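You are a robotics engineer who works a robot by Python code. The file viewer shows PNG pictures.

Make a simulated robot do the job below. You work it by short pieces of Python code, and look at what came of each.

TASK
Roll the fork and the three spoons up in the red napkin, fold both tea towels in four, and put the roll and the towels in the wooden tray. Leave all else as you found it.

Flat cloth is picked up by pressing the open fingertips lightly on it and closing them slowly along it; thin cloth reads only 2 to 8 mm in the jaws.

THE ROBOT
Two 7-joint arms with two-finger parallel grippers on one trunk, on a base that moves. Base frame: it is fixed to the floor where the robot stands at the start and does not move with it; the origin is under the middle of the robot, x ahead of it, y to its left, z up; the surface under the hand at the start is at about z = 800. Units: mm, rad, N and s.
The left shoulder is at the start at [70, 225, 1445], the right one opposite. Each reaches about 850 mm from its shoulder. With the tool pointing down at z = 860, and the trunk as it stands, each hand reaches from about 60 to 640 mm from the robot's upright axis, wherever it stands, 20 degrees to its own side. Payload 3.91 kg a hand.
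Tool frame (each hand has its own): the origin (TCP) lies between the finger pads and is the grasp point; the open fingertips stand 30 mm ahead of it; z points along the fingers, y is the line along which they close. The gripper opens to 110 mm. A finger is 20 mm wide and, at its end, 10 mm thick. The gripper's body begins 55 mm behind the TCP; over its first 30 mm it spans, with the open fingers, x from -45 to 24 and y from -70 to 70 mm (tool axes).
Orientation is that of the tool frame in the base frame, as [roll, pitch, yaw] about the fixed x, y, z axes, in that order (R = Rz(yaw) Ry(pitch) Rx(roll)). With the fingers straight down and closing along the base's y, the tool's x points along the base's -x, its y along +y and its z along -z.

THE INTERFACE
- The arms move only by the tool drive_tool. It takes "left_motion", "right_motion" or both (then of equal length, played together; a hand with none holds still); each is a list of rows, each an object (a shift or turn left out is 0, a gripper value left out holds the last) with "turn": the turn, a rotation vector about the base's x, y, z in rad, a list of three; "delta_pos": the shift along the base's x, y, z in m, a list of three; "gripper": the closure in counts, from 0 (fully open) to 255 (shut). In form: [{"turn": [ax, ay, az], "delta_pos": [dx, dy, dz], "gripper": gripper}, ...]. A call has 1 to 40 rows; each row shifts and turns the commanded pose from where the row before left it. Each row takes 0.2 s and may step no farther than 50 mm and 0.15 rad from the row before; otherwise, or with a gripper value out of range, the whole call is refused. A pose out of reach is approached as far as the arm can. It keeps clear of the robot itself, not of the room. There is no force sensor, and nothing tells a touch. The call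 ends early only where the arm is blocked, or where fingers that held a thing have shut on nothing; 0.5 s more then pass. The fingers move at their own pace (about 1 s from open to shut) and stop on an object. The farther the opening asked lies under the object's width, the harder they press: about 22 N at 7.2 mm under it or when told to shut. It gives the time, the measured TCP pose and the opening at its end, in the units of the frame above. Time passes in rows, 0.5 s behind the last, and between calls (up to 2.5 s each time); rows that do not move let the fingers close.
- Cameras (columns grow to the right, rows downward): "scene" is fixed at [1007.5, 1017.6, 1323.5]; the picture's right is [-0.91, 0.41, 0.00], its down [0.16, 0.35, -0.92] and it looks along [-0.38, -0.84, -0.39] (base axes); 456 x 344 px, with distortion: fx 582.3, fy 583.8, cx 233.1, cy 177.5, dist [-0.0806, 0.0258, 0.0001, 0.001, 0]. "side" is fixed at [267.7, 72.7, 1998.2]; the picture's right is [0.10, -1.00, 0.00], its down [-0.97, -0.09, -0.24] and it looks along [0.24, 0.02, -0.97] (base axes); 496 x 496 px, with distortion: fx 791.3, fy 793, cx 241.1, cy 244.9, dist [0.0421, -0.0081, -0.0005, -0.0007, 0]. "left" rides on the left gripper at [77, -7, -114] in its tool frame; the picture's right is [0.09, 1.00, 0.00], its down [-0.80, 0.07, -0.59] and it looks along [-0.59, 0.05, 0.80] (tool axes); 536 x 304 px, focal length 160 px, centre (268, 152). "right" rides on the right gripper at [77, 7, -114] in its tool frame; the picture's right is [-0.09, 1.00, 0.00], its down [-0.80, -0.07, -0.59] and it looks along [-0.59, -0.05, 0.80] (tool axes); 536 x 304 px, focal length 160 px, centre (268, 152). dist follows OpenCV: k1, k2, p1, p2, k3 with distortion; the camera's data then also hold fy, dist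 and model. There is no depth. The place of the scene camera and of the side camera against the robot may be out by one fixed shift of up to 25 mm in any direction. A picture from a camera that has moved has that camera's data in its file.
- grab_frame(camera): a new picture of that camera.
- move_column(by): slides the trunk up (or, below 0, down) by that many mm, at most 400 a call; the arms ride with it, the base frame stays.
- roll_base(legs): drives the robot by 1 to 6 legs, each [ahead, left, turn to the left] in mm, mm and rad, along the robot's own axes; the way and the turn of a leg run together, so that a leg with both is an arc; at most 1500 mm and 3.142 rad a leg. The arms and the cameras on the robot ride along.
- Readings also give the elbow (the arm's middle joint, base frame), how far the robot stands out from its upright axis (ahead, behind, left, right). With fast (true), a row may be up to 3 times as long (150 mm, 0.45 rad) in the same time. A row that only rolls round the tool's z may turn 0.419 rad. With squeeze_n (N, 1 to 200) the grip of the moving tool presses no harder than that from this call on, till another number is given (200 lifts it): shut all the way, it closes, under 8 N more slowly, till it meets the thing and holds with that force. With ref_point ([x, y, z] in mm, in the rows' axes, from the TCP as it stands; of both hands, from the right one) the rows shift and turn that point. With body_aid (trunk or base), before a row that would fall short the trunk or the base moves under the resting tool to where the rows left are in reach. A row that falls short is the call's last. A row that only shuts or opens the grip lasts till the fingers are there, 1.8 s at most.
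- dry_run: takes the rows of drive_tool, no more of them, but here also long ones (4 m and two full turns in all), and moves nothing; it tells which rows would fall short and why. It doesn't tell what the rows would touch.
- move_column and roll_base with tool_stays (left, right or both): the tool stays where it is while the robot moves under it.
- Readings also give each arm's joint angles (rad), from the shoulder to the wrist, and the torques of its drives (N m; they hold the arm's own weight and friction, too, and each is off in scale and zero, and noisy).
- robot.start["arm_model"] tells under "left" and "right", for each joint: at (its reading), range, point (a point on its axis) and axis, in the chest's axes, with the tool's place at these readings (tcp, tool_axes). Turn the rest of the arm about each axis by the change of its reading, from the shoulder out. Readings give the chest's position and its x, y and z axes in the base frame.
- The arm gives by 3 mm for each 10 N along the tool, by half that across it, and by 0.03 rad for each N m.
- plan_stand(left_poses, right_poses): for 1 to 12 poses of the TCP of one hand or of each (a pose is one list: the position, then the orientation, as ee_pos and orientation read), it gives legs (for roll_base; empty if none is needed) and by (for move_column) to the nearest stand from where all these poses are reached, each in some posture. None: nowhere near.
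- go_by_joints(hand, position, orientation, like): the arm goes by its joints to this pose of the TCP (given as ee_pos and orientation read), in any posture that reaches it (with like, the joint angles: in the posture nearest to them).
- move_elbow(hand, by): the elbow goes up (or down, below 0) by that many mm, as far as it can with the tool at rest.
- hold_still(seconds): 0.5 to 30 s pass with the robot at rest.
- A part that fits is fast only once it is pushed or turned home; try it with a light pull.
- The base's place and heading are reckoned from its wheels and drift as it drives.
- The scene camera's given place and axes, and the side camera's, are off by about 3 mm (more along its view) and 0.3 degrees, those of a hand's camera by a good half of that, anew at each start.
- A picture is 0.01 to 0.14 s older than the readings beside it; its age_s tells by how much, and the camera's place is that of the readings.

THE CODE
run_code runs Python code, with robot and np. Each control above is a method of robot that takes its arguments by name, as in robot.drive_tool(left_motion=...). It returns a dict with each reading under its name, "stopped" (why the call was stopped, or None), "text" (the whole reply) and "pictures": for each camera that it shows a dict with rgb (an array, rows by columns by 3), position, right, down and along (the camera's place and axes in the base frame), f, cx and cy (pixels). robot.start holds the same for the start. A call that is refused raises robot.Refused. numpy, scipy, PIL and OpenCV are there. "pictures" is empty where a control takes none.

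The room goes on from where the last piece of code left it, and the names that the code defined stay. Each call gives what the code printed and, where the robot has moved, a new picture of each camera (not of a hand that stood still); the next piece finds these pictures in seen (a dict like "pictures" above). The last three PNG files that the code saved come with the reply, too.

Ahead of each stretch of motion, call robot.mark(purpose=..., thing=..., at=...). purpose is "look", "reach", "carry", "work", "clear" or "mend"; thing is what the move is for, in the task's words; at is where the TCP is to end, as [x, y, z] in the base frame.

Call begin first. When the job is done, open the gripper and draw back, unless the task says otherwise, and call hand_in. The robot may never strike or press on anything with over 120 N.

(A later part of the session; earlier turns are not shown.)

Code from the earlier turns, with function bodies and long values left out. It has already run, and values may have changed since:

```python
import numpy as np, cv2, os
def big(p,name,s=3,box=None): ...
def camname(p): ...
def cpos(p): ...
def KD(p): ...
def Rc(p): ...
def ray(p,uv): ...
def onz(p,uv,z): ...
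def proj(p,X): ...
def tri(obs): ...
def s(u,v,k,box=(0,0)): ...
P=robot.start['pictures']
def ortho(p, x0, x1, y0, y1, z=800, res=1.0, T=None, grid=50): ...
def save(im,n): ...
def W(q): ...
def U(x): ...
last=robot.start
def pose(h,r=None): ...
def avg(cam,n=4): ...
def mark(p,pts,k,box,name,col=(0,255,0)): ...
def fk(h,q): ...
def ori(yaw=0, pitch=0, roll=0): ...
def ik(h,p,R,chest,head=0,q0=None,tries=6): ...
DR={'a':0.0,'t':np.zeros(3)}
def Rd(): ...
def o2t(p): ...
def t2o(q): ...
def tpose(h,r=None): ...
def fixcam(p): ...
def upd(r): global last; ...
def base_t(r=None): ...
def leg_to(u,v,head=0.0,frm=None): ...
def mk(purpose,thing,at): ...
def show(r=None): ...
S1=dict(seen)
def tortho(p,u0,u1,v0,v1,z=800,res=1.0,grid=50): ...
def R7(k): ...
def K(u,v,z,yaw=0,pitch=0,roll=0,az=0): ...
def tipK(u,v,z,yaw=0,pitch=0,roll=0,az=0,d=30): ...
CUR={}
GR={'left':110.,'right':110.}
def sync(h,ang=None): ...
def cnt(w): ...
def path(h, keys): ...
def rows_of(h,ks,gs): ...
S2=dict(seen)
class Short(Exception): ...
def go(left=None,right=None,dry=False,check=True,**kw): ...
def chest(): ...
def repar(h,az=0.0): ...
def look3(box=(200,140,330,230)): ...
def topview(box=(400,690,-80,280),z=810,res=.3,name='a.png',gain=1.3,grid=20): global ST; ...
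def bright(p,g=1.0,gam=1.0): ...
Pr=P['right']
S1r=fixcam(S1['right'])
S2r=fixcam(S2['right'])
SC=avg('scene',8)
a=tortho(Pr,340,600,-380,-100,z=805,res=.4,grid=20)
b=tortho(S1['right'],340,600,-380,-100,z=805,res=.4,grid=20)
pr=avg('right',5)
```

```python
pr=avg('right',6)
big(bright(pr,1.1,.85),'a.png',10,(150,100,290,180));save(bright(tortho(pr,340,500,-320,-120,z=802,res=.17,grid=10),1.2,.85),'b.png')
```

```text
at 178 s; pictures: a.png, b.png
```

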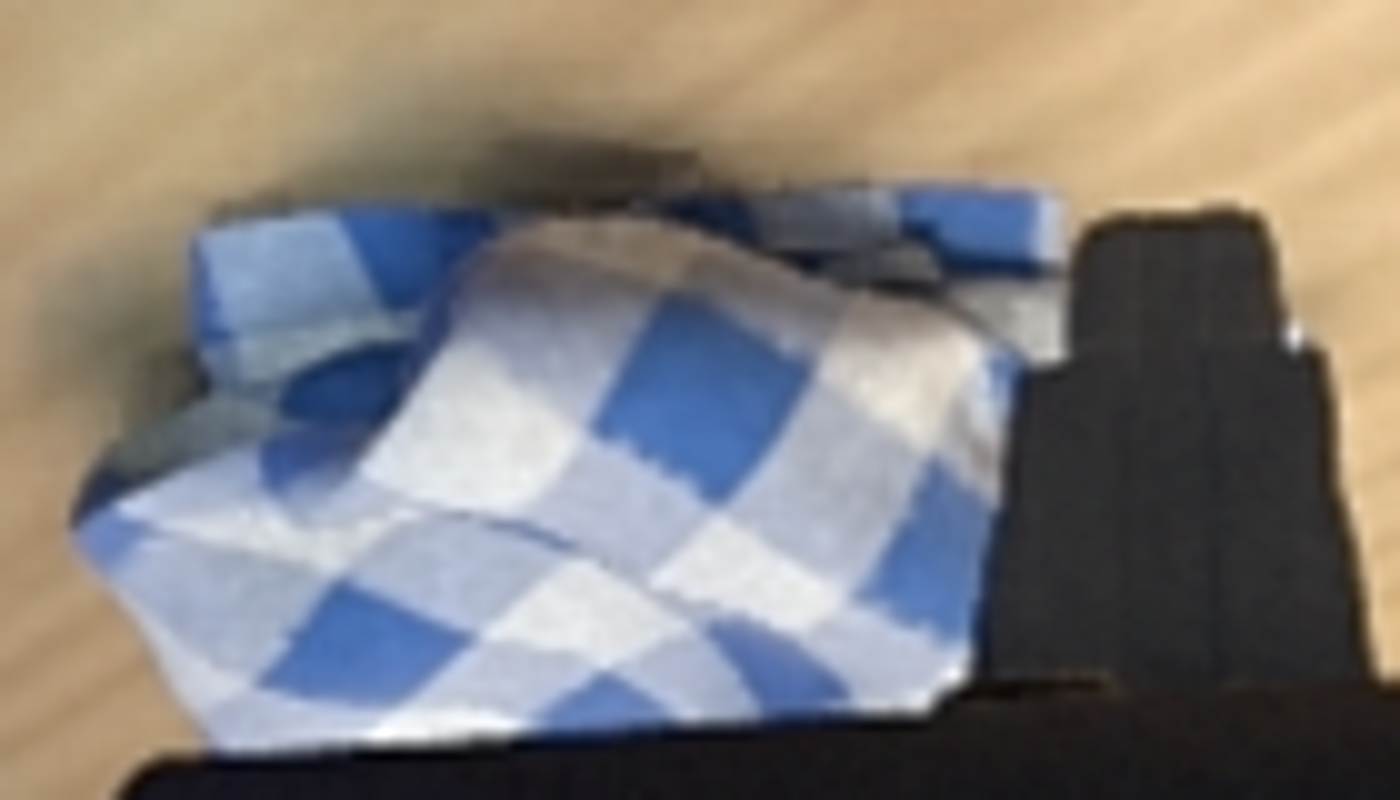

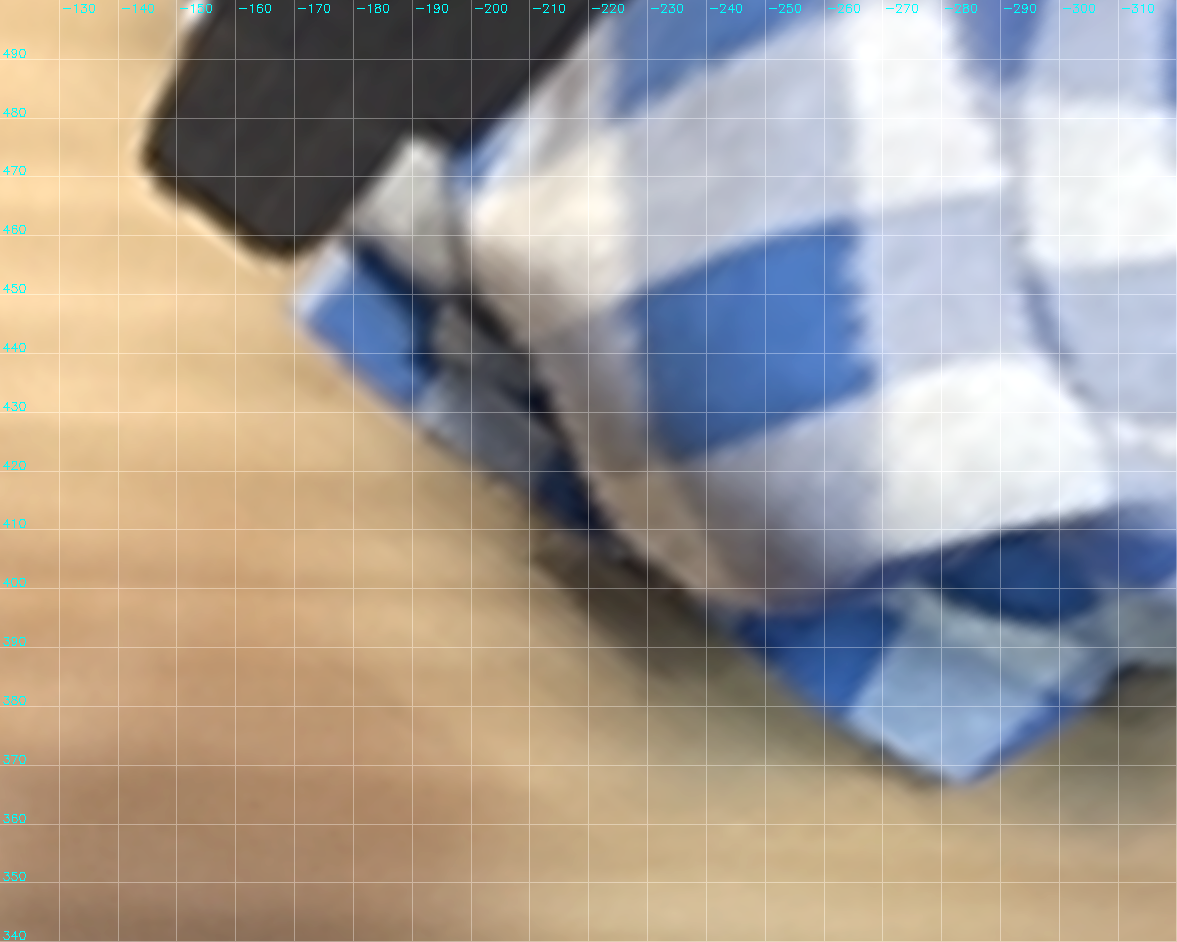

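```python
mk('mend','blue tea towel, a corner',(432,-190,830))
go(None,[(5,tipK(420,-180,835,-35,2),38),(3,tipK(428,-187,812,-35,0)),(3,tipK(432,-190,799,-35,0)),(1,None)])
big(bright(avg('right',3),1.2,.8),'a.png',7,(180,80,360,180))
go(None,[(8,tipK(422,-186,799,-35,0),(0,)),(1,None,0)])
big(bright(avg('right',3),1.2,.8),'b.png',7,(180,80,360,180))
```

```text
right at [ 431.4 -188.8  833.9] err [-0.6  1.2  4.9] rot [-0.7  0.1 -0.2] w 38.1 q [-0.38 -0.02  0.27  1.61 -0.21 -1.23  0.56] tq [2.17, 0.96, 0.45, 6.74, -0.04, 0.71, -0.23]
right at [ 424.3 -187.5  833.9] err [ 2.3 -1.5  4.9] rot [-0.9 -0.4 -0.2] w 0.0 q [-0.41 -0.02  0.26  1.64 -0.2  -1.22  0.56] tq [-1.54, -1.24, -1.03, 5.04, -0.55, -0.33, -0.14]
at 182 s; pictures: scene, right, side, a.png, b.png
```

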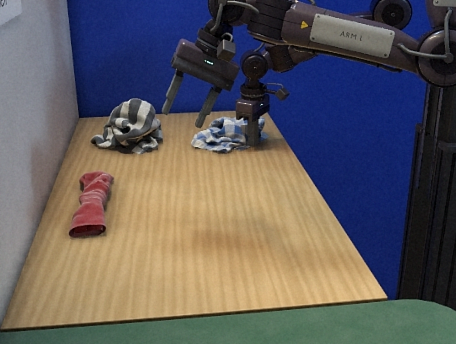

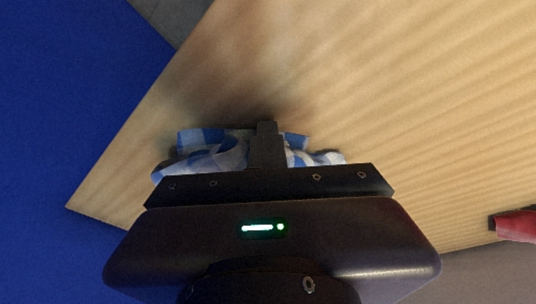

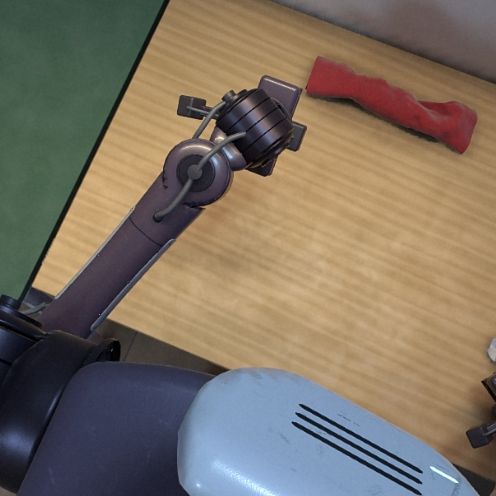

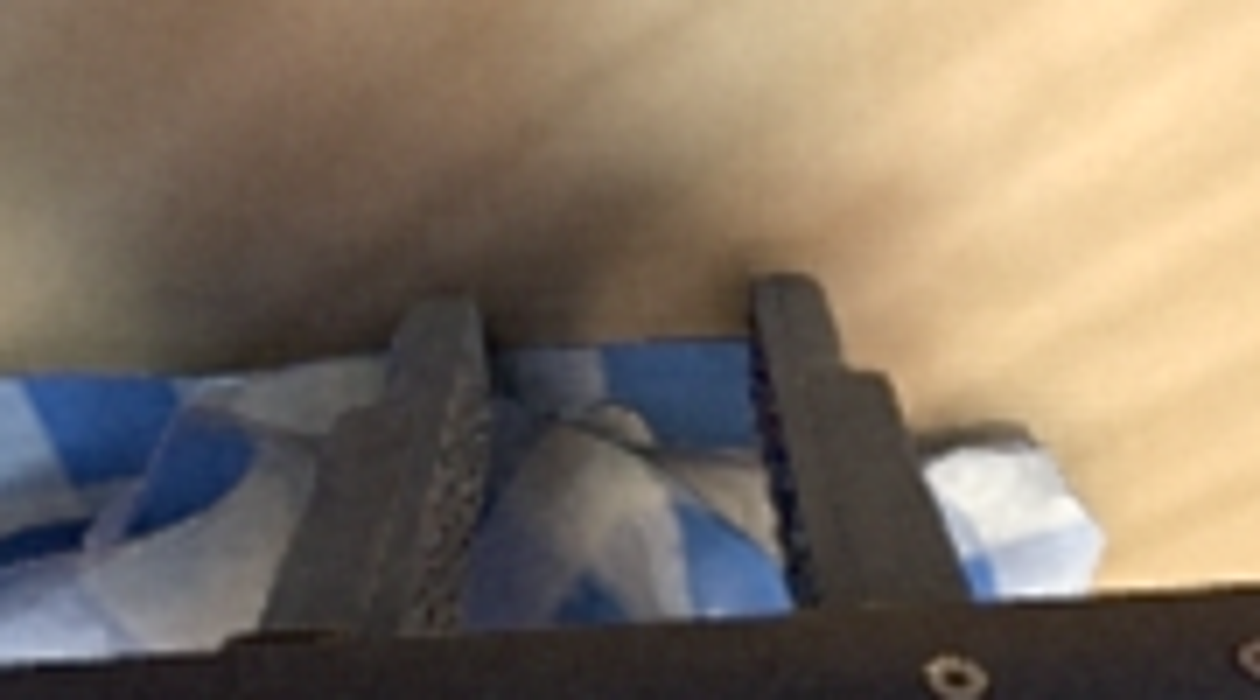

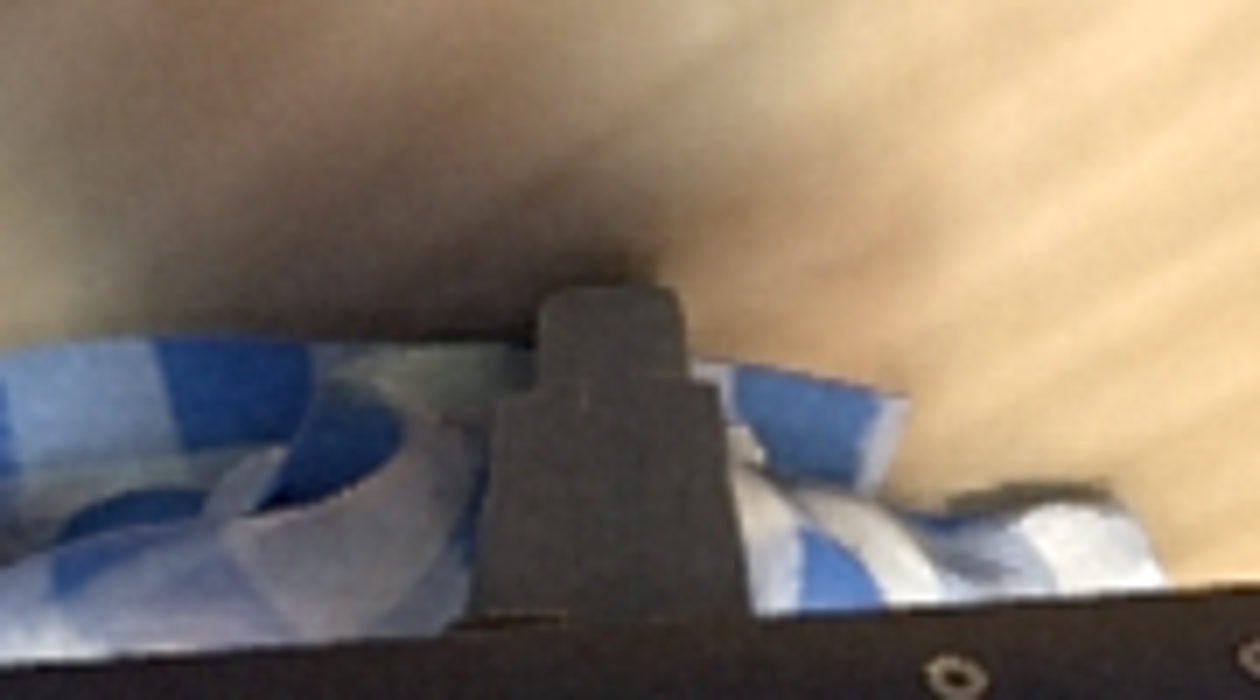

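```python
pr=avg('right',6)
save(bright(tortho(pr,400,500,-220,-110,z=801.5,res=.12,grid=10),1.2,.85),'b.png')
print(U(onz(fixcam(pr),s(908,400,7,(180,80)),801.5)),U(onz(fixcam(pr),s(868,497,7,(180,80)),801.5)),U(onz(fixcam(pr),s(735,365,7,(180,80)),801.5)))
```

```text
[ 461.01 -160.96  801.5 ] [ 472.71 -175.56  801.5 ] [ 439.28 -177.38  801.5 ]
at 182 s; pictures: b.png
```

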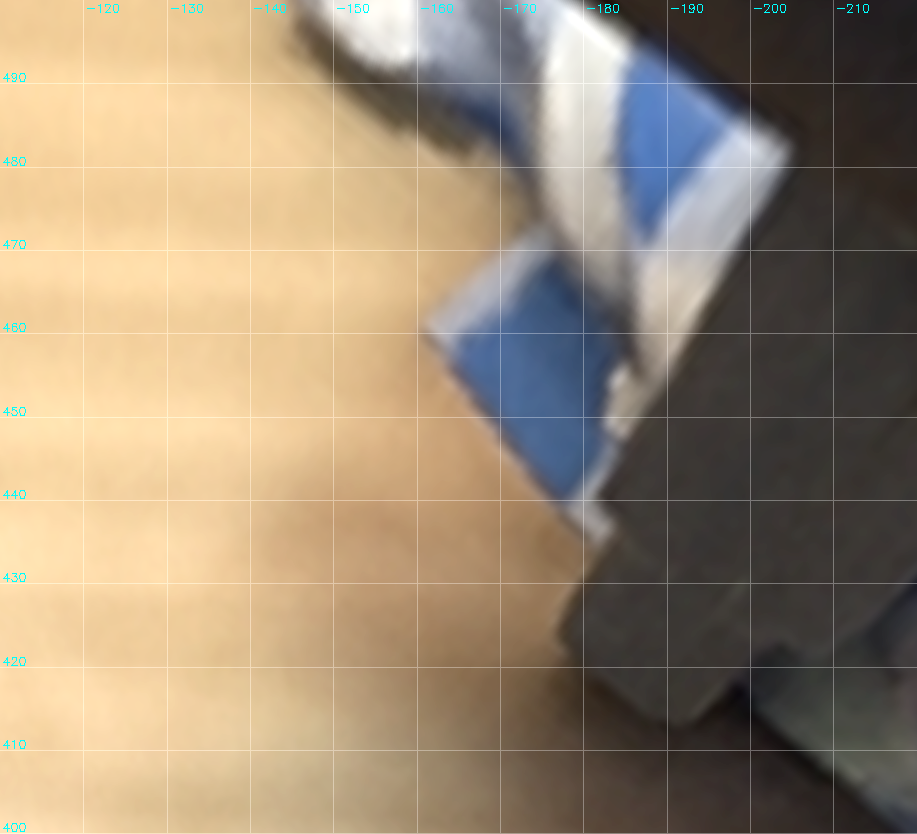

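```python
mk('mend','blue tea towel, a corner',(445,-95,830))
go(None,[(2,tipK(421,-181,815,-35,0)),(4,tipK(450,-160,818,-40,0)),(3,tipK(457,-166,799.5,-45,0)),(1,None),(8,tipK(440,-95,799.5,-45,0)),(1,None),(3,tipK(436,-108,822,-45,0),36)])
pr=avg('right',6)
big(bright(pr,1.1,.85),'a.png',5,(130,40,390,190));save(bright(tortho(pr,380,510,-200,-60,z=801.5,res=.15,grid=10),1.2,.85),'b.png')
```

```text
right at [ 436.  -107.3  852.1] err [0.  0.7 0.1] rot [ 0. -0. -0.] w 35.9 q [-0.43 -0.02 -0.    1.71  0.06 -1.28  0.73] tq [2.72, -0.72, 0.03, 10.51, 0.05, -0.11, -0.13]
at 187 s; pictures: scene, right, side, a.png, b.png
```

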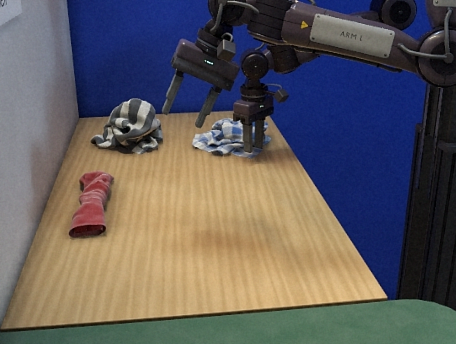

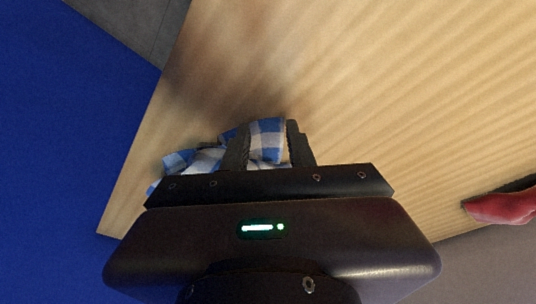

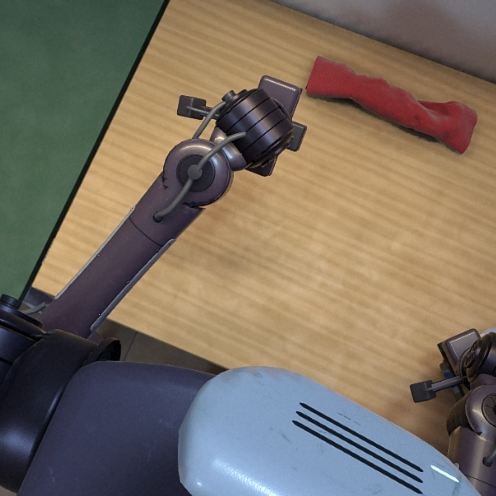

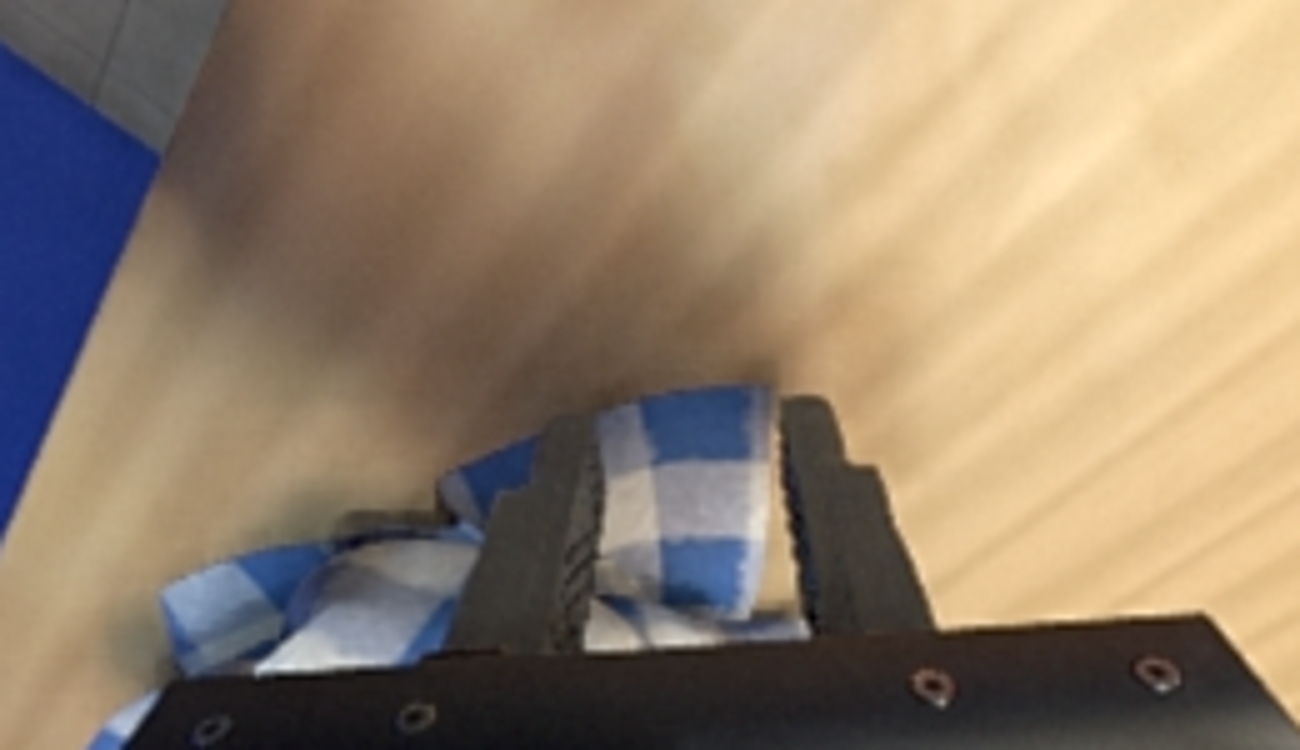

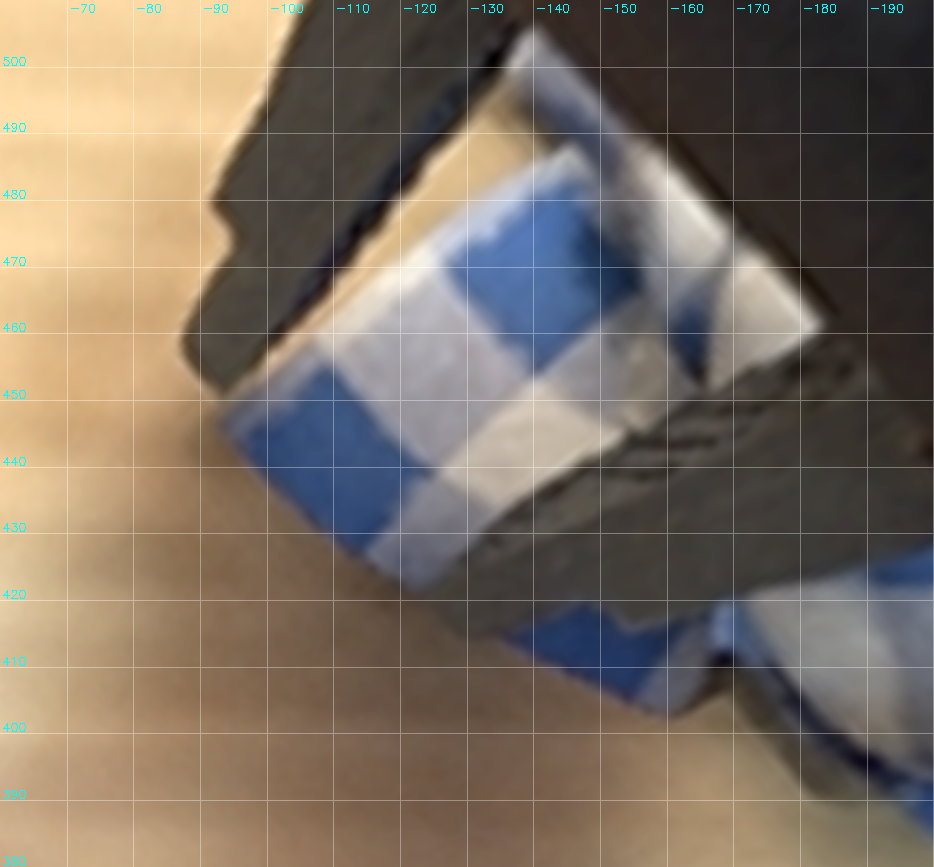

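```python
show()
import inspect
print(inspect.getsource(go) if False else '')
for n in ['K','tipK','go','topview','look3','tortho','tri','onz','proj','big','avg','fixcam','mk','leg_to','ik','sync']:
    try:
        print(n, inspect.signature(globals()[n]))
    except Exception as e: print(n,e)
topview(box=(330,930,-540,100),z=803,res=0.7,name='top.png',gain=1.0,grid=50)
p=avg('right',3); big(p,'r.png',2)
p=avg('scene',3); big(p,'sc.png',2)
```

```text
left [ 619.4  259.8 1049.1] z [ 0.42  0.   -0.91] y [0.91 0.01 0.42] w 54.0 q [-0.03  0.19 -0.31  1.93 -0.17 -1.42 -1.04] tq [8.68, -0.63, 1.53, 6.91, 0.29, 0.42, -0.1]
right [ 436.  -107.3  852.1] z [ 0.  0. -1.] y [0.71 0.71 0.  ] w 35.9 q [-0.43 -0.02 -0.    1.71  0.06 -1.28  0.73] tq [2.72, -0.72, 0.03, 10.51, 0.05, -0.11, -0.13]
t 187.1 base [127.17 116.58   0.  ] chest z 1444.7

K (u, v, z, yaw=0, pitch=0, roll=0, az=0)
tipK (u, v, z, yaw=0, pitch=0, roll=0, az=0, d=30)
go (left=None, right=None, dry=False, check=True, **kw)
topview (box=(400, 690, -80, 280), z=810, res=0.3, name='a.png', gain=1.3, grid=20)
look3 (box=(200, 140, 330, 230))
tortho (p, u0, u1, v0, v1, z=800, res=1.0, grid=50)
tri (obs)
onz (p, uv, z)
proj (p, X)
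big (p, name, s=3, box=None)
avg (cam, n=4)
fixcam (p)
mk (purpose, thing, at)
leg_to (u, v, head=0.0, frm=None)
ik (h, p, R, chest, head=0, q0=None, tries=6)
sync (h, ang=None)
at 187 s; pictures: top.png, r.png, sc.png
```

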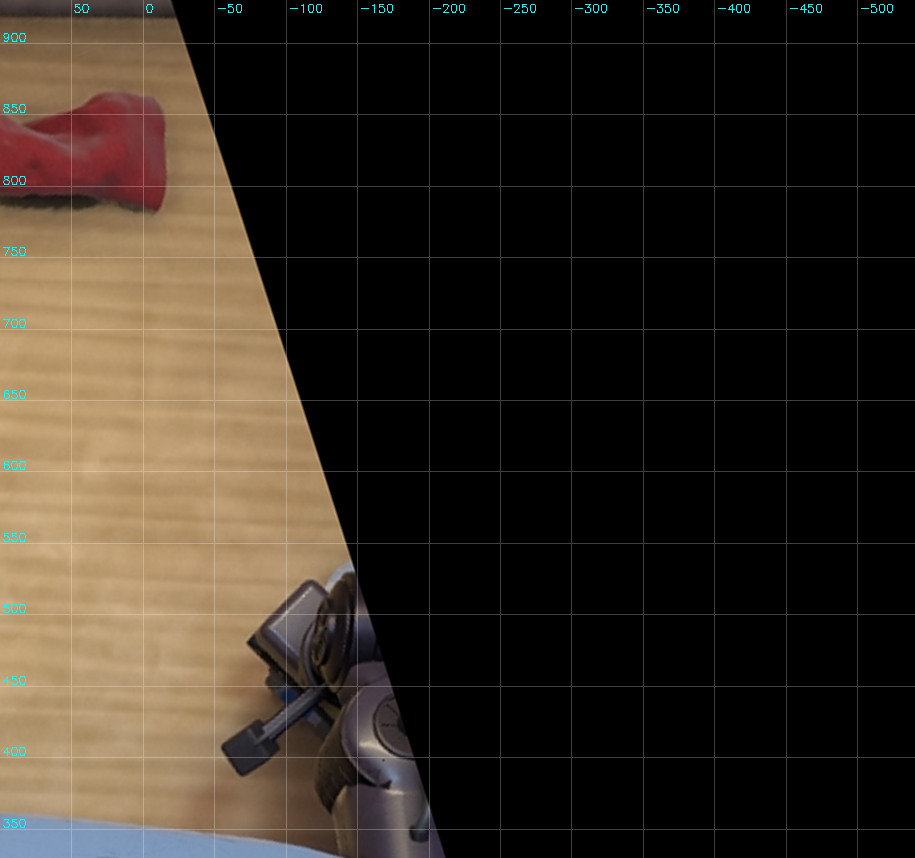

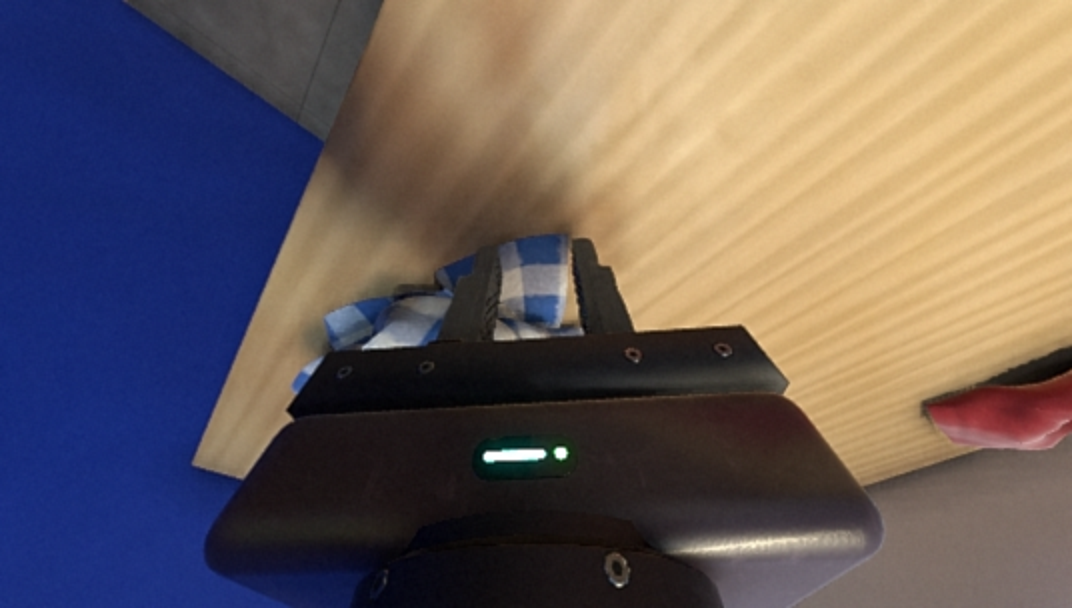

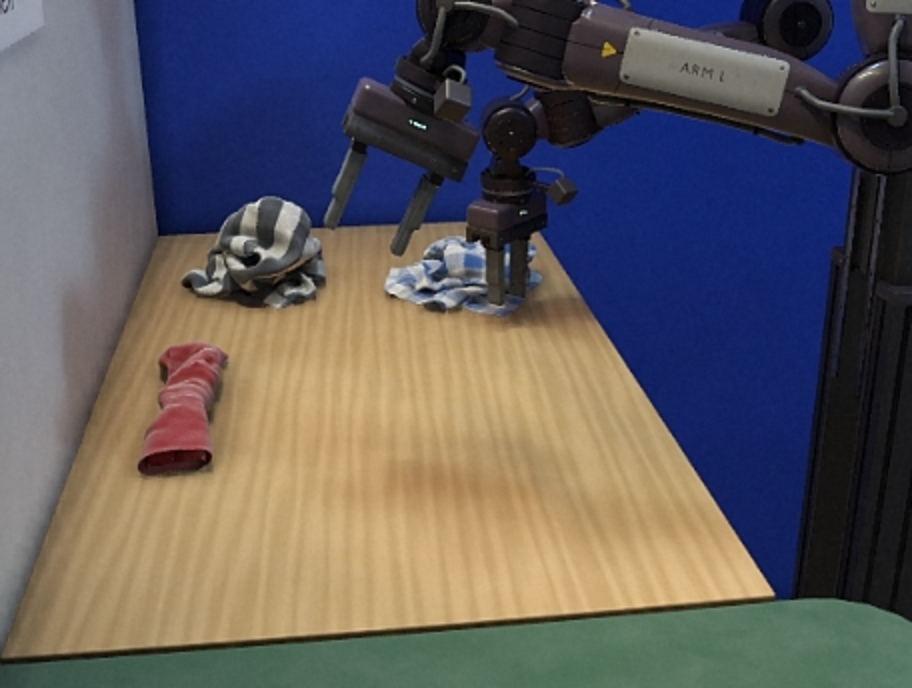

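```python
p=fixcam(avg('right',5))
big(p,'r.png',6,box=(190,90,330,190))
from PIL import Image
im=tortho(p,360,540,-220,-40,z=802,res=0.22,grid=20)
print(type(im))
save(im,'o.png')
p2=avg('scene',5); big(p2,'sc.png',6,box=(80,80,290,170))
print(CUR['right'] if 'CUR' in globals() else None, GR)
```

```text
<class 'numpy.ndarray'>
[ 436. -108.  852.  -45.    0.    0.    0.] {'left': 54, 'right': 36}
at 187 s; pictures: r.png, o.png, sc.png
```

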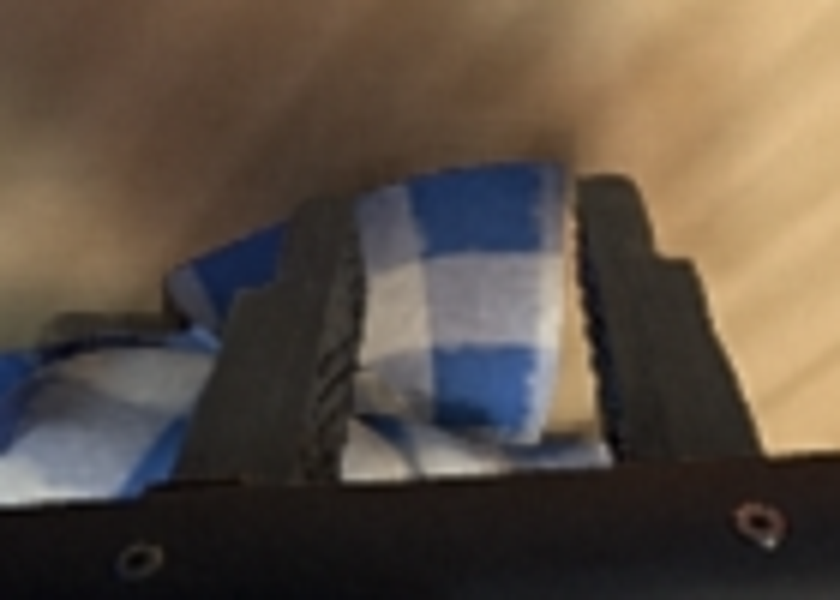

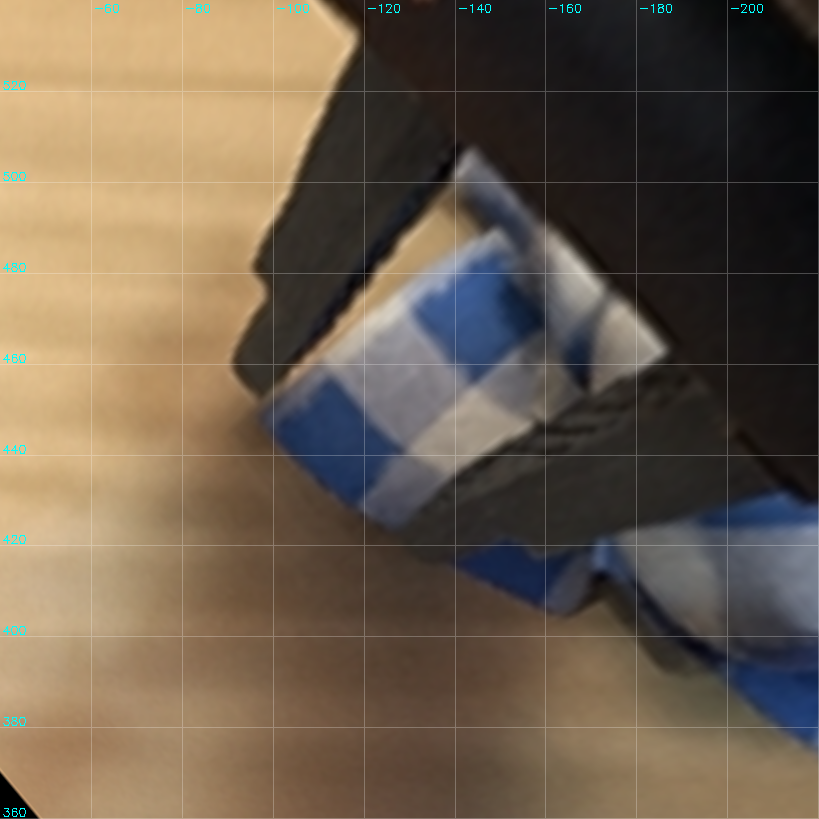

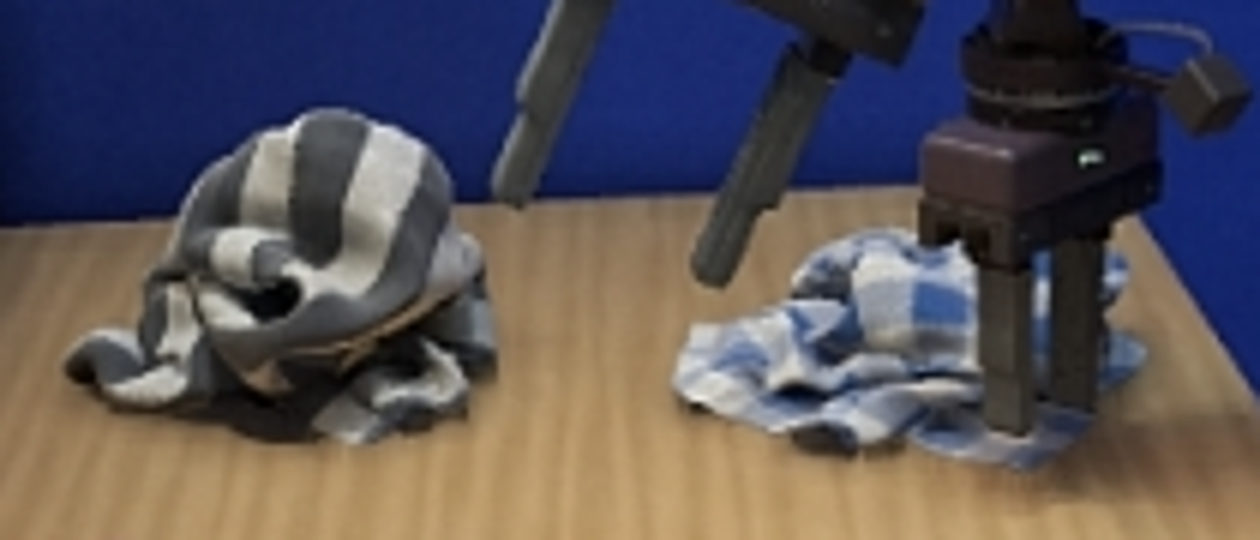

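```python
mk('reach','blue tea towel corner',(442,-121,829))
go(right=[(3,tipK(442,-121,808,-40),28),(3,tipK(442,-121,799.2,-40),28),(1,None,28),(8,None,(0,)),(2,None,0)])
print(tpose('right'))
p=avg('right',3); big(p,'r.png',6,box=(190,90,330,190))
try:
    go(right=[(3,tipK(445,-122,860,-38),0),(5,tipK(480,-115,1020,0,12),0),(6,tipK(550,-70,1220,50,35),0),(6,tipK(610,-20,1380,85,58),0)],dry=True)
except Exception as e: print(e)
```

```text
right at [ 442.4 -120.3  831.8] err [0.4 0.7 2.6] rot [-0.4 -0.3  0.2] w 0.0 q [-0.38 -0.    0.03  1.62 -0.   -1.23  0.67] tq [1.06, -0.34, 0.05, 8.24, 0.0, -0.04, -0.09]
(array([ 442.39, -120.33,  831.8 ]), array([[-0.77,  0.64,  0.01],
       [ 0.64,  0.77, -0.01],
       [-0.01, -0.  , -1.  ]]))
stretched 1.04 rows 24
24 right hand would fall short: row 17, 18 (row 17: joint 4, 5 at its end (1 is at the shoulder); short by 18.0 mm and 0.087 rad; another posture of the arm reaches the last pose; with body_aid the robot looks for a place from which the rows are in reach)
at 196 s; pictures: scene, right, side, r.png
```

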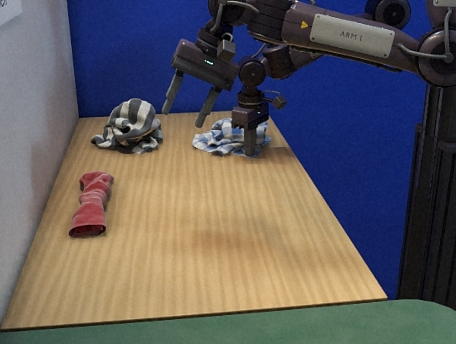

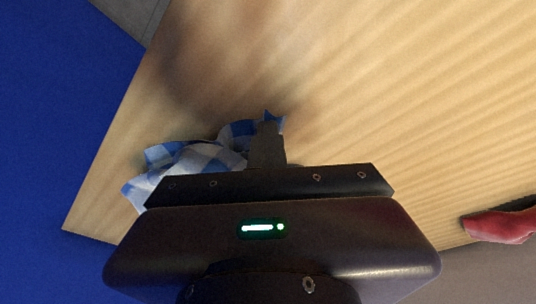

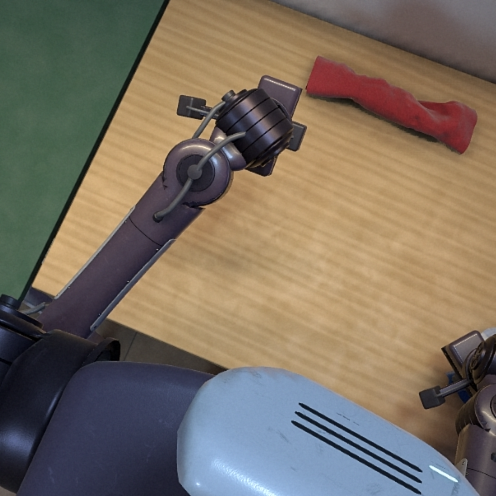

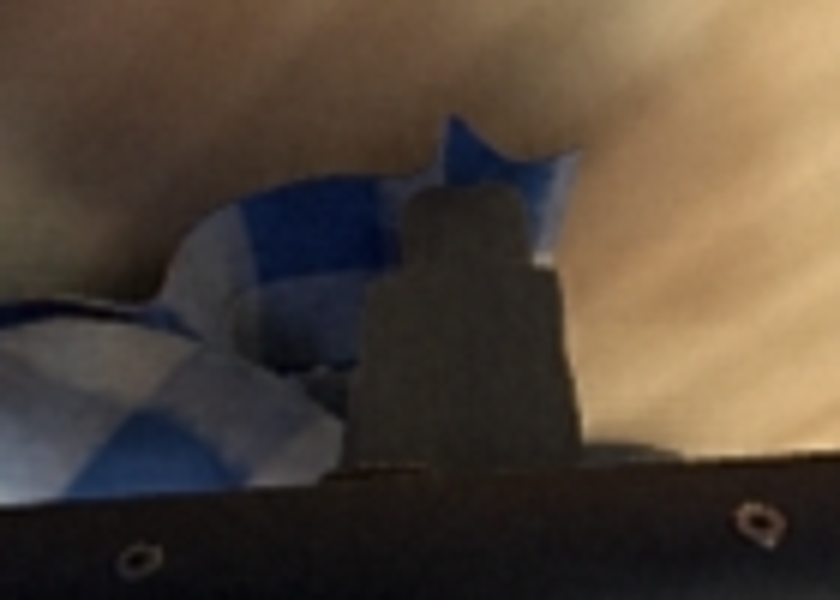

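```python
print([ (np.round(j['range'],2).tolist()) for j in robot.start['arm_model']['right']['joints']] if 'joints' in robot.start['arm_model']['right'] else robot.start['arm_model']['right'].keys())
print({k:v for k,v in last.items() if k not in('pictures','text')}.keys())
print(last['text'][:1500])
import dis
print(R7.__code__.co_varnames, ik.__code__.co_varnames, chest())
k=tipK(610,-20,1380,85,58); print(k, R7(k).round(2))
print(ik('right',k[:3],R7(k),chest()))
```

```text
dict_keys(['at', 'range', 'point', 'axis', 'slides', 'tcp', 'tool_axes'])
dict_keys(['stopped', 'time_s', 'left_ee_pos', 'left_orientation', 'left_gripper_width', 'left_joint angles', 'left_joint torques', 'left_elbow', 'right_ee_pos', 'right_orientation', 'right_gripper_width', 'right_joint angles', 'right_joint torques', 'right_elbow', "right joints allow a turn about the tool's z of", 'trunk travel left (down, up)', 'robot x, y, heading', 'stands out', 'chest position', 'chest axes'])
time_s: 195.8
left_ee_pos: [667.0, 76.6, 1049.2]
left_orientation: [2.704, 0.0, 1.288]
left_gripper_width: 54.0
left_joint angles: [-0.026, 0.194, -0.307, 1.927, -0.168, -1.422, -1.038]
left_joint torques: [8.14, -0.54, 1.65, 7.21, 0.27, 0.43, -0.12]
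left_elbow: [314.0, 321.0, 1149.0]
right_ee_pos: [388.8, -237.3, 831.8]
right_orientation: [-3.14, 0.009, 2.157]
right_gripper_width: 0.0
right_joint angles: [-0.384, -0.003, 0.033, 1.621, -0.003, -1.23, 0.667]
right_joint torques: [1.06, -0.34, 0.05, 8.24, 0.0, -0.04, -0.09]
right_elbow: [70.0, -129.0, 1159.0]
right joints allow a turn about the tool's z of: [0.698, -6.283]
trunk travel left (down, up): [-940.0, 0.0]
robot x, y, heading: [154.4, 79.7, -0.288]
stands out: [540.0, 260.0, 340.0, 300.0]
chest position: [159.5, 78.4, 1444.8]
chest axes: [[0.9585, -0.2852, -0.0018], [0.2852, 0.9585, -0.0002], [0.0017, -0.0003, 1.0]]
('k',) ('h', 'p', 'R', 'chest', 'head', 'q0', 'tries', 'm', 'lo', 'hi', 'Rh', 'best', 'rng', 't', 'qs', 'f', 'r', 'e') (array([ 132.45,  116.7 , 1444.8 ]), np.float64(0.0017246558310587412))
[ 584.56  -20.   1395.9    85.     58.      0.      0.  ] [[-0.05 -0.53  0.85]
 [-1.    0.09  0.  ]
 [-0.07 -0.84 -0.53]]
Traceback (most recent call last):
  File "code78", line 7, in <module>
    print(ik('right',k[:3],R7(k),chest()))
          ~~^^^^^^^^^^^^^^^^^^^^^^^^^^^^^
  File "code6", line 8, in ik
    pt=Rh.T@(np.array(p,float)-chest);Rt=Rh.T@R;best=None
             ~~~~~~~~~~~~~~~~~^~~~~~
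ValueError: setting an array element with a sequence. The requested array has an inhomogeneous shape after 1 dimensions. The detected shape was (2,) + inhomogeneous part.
at 196 s; pictures: none, as the robot has not moved
```

```python
m=robot.start['arm_model']['right']; print(np.round(m['range'],2).tolist()); print(np.round(robot.start['arm_model']['left']['range'],2).tolist())
ch=chest()[0]
q0=np.array(last['right_joint angles'])
for a in [(610,-20,1380,85,58),(650,-20,1380,85,58),(680,-40,1380,85,60),(650,-60,1350,80,60),(650,-20,1380,45,70),(700,-40,1380,0,70),(650,-40,1300,80,50),(680,-40,1330,85,55),(620,-40,1250,85,40)]:
    k=tipK(*a); r=ik('right',k[:3],R7(k),ch,0,q0,3); print(a,r if not isinstance(r,tuple) else [np.round(x,2) for x in r])
```

```text
[[-1.15, 2.97], [-0.4, 2.57], [-2.57, 2.57], [0.03, 2.51], [-1.47, 1.47], [-2.01, 2.01], [-3.0, 3.0]]
[[-1.15, 2.97], [-0.4, 2.57], [-2.57, 2.57], [0.03, 2.51], [-1.47, 1.47], [-2.01, 2.01], [-3.0, 3.0]]
(610, -20, 1380, 85, 58) [np.float64(0.03), array([ 1.16,  0.81, -1.25,  2.48,  1.17, -1.97, -1.29])]
(650, -20, 1380, 85, 58) [np.float64(0.0), array([ 0.4 , -0.06, -0.16,  2.38, -0.58, -1.83, -0.81])]
(680, -40, 1380, 85, 60) [np.float64(0.0), array([ 0.41, -0.06, -0.07,  2.32, -0.64, -1.72, -0.83])]
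(650, -60, 1350, 80, 60) [np.float64(0.0), array([ 0.23, -0.03, -0.02,  2.45, -0.58, -1.64, -0.82])]
(650, -20, 1380, 45, 70) [np.float64(0.0), array([ 0.36,  0.38, -0.3 ,  2.47, -0.54, -1.55,  0.23])]
(700, -40, 1380, 0, 70) [np.float64(0.0), array([ 0.39,  0.41, -0.32,  2.33, -0.16, -1.43,  0.67])]
(650, -40, 1300, 80, 50) [np.float64(0.0), array([ 0.22, -0.05, -0.08,  2.36, -0.59, -1.73, -0.77])]
(680, -40, 1330, 85, 55) [np.float64(0.0), array([ 0.32, -0.04, -0.06,  2.29, -0.67, -1.68, -0.79])]
(620, -40, 1250, 85, 40) [np.float64(0.0), array([ 0.11, -0.11, -0.08,  2.36, -0.56, -1.82, -0.93])]
at 196 s; pictures: none, as the robot has not moved
```

```python
mk('carry','blue tea towel',(465,-112,930))
go(right=[(2,tipK(444,-120,830,-38),0),(4,tipK(465,-112,900,-28,6),0)])
p=avg('scene',3); big(p,'sc.png',5,box=(150,50,330,180))
p=avg('right',3); big(p,'r.png',3,box=(130,50,400,230))
```

```text
right at [ 462.1 -111.2  930. ] err [0.2 0.8 0.2] rot [-0.3  0.2 -0.1] w 0.0 q [-0.47  0.02  0.01  1.96 -0.09 -1.39  0.57] tq [2.0, -0.42, 0.92, 11.35, 0.12, 0.12, -0.11]
at 198 s; pictures: scene, right, side, sc.png, r.png
```

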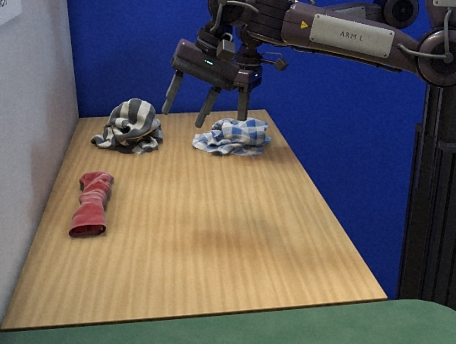

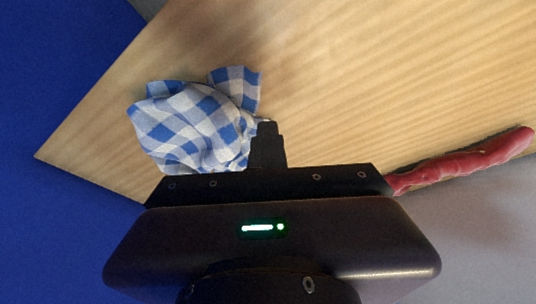

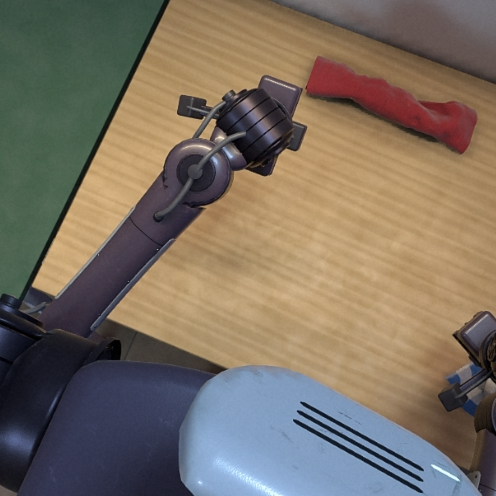

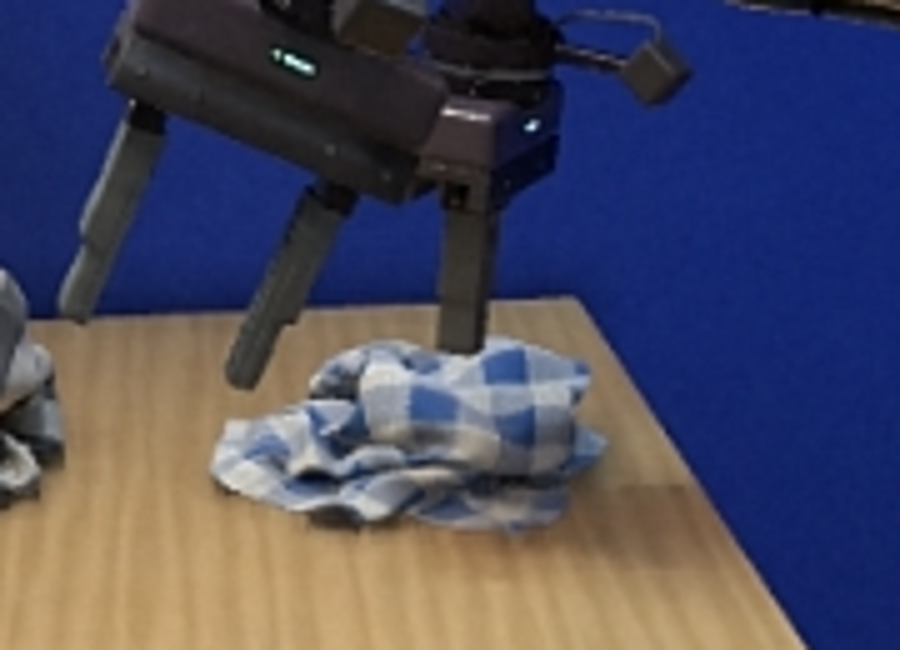

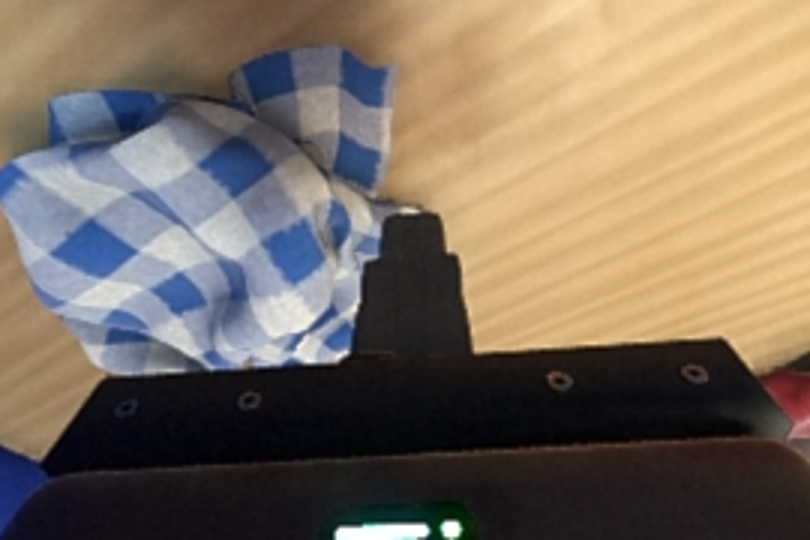

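```python
p=fixcam(avg('right',6))
B1=p
big(p,'r.png',7,box=(120,55,280,185))
save(tortho(p,340,540,-320,-60,z=802,res=0.25,grid=20),'o.png')
p2=avg('scene',6); big(p2,'sc.png',10,box=(185,105,285,165))
```

```text
at 198 s; pictures: r.png, o.png, sc.png
```

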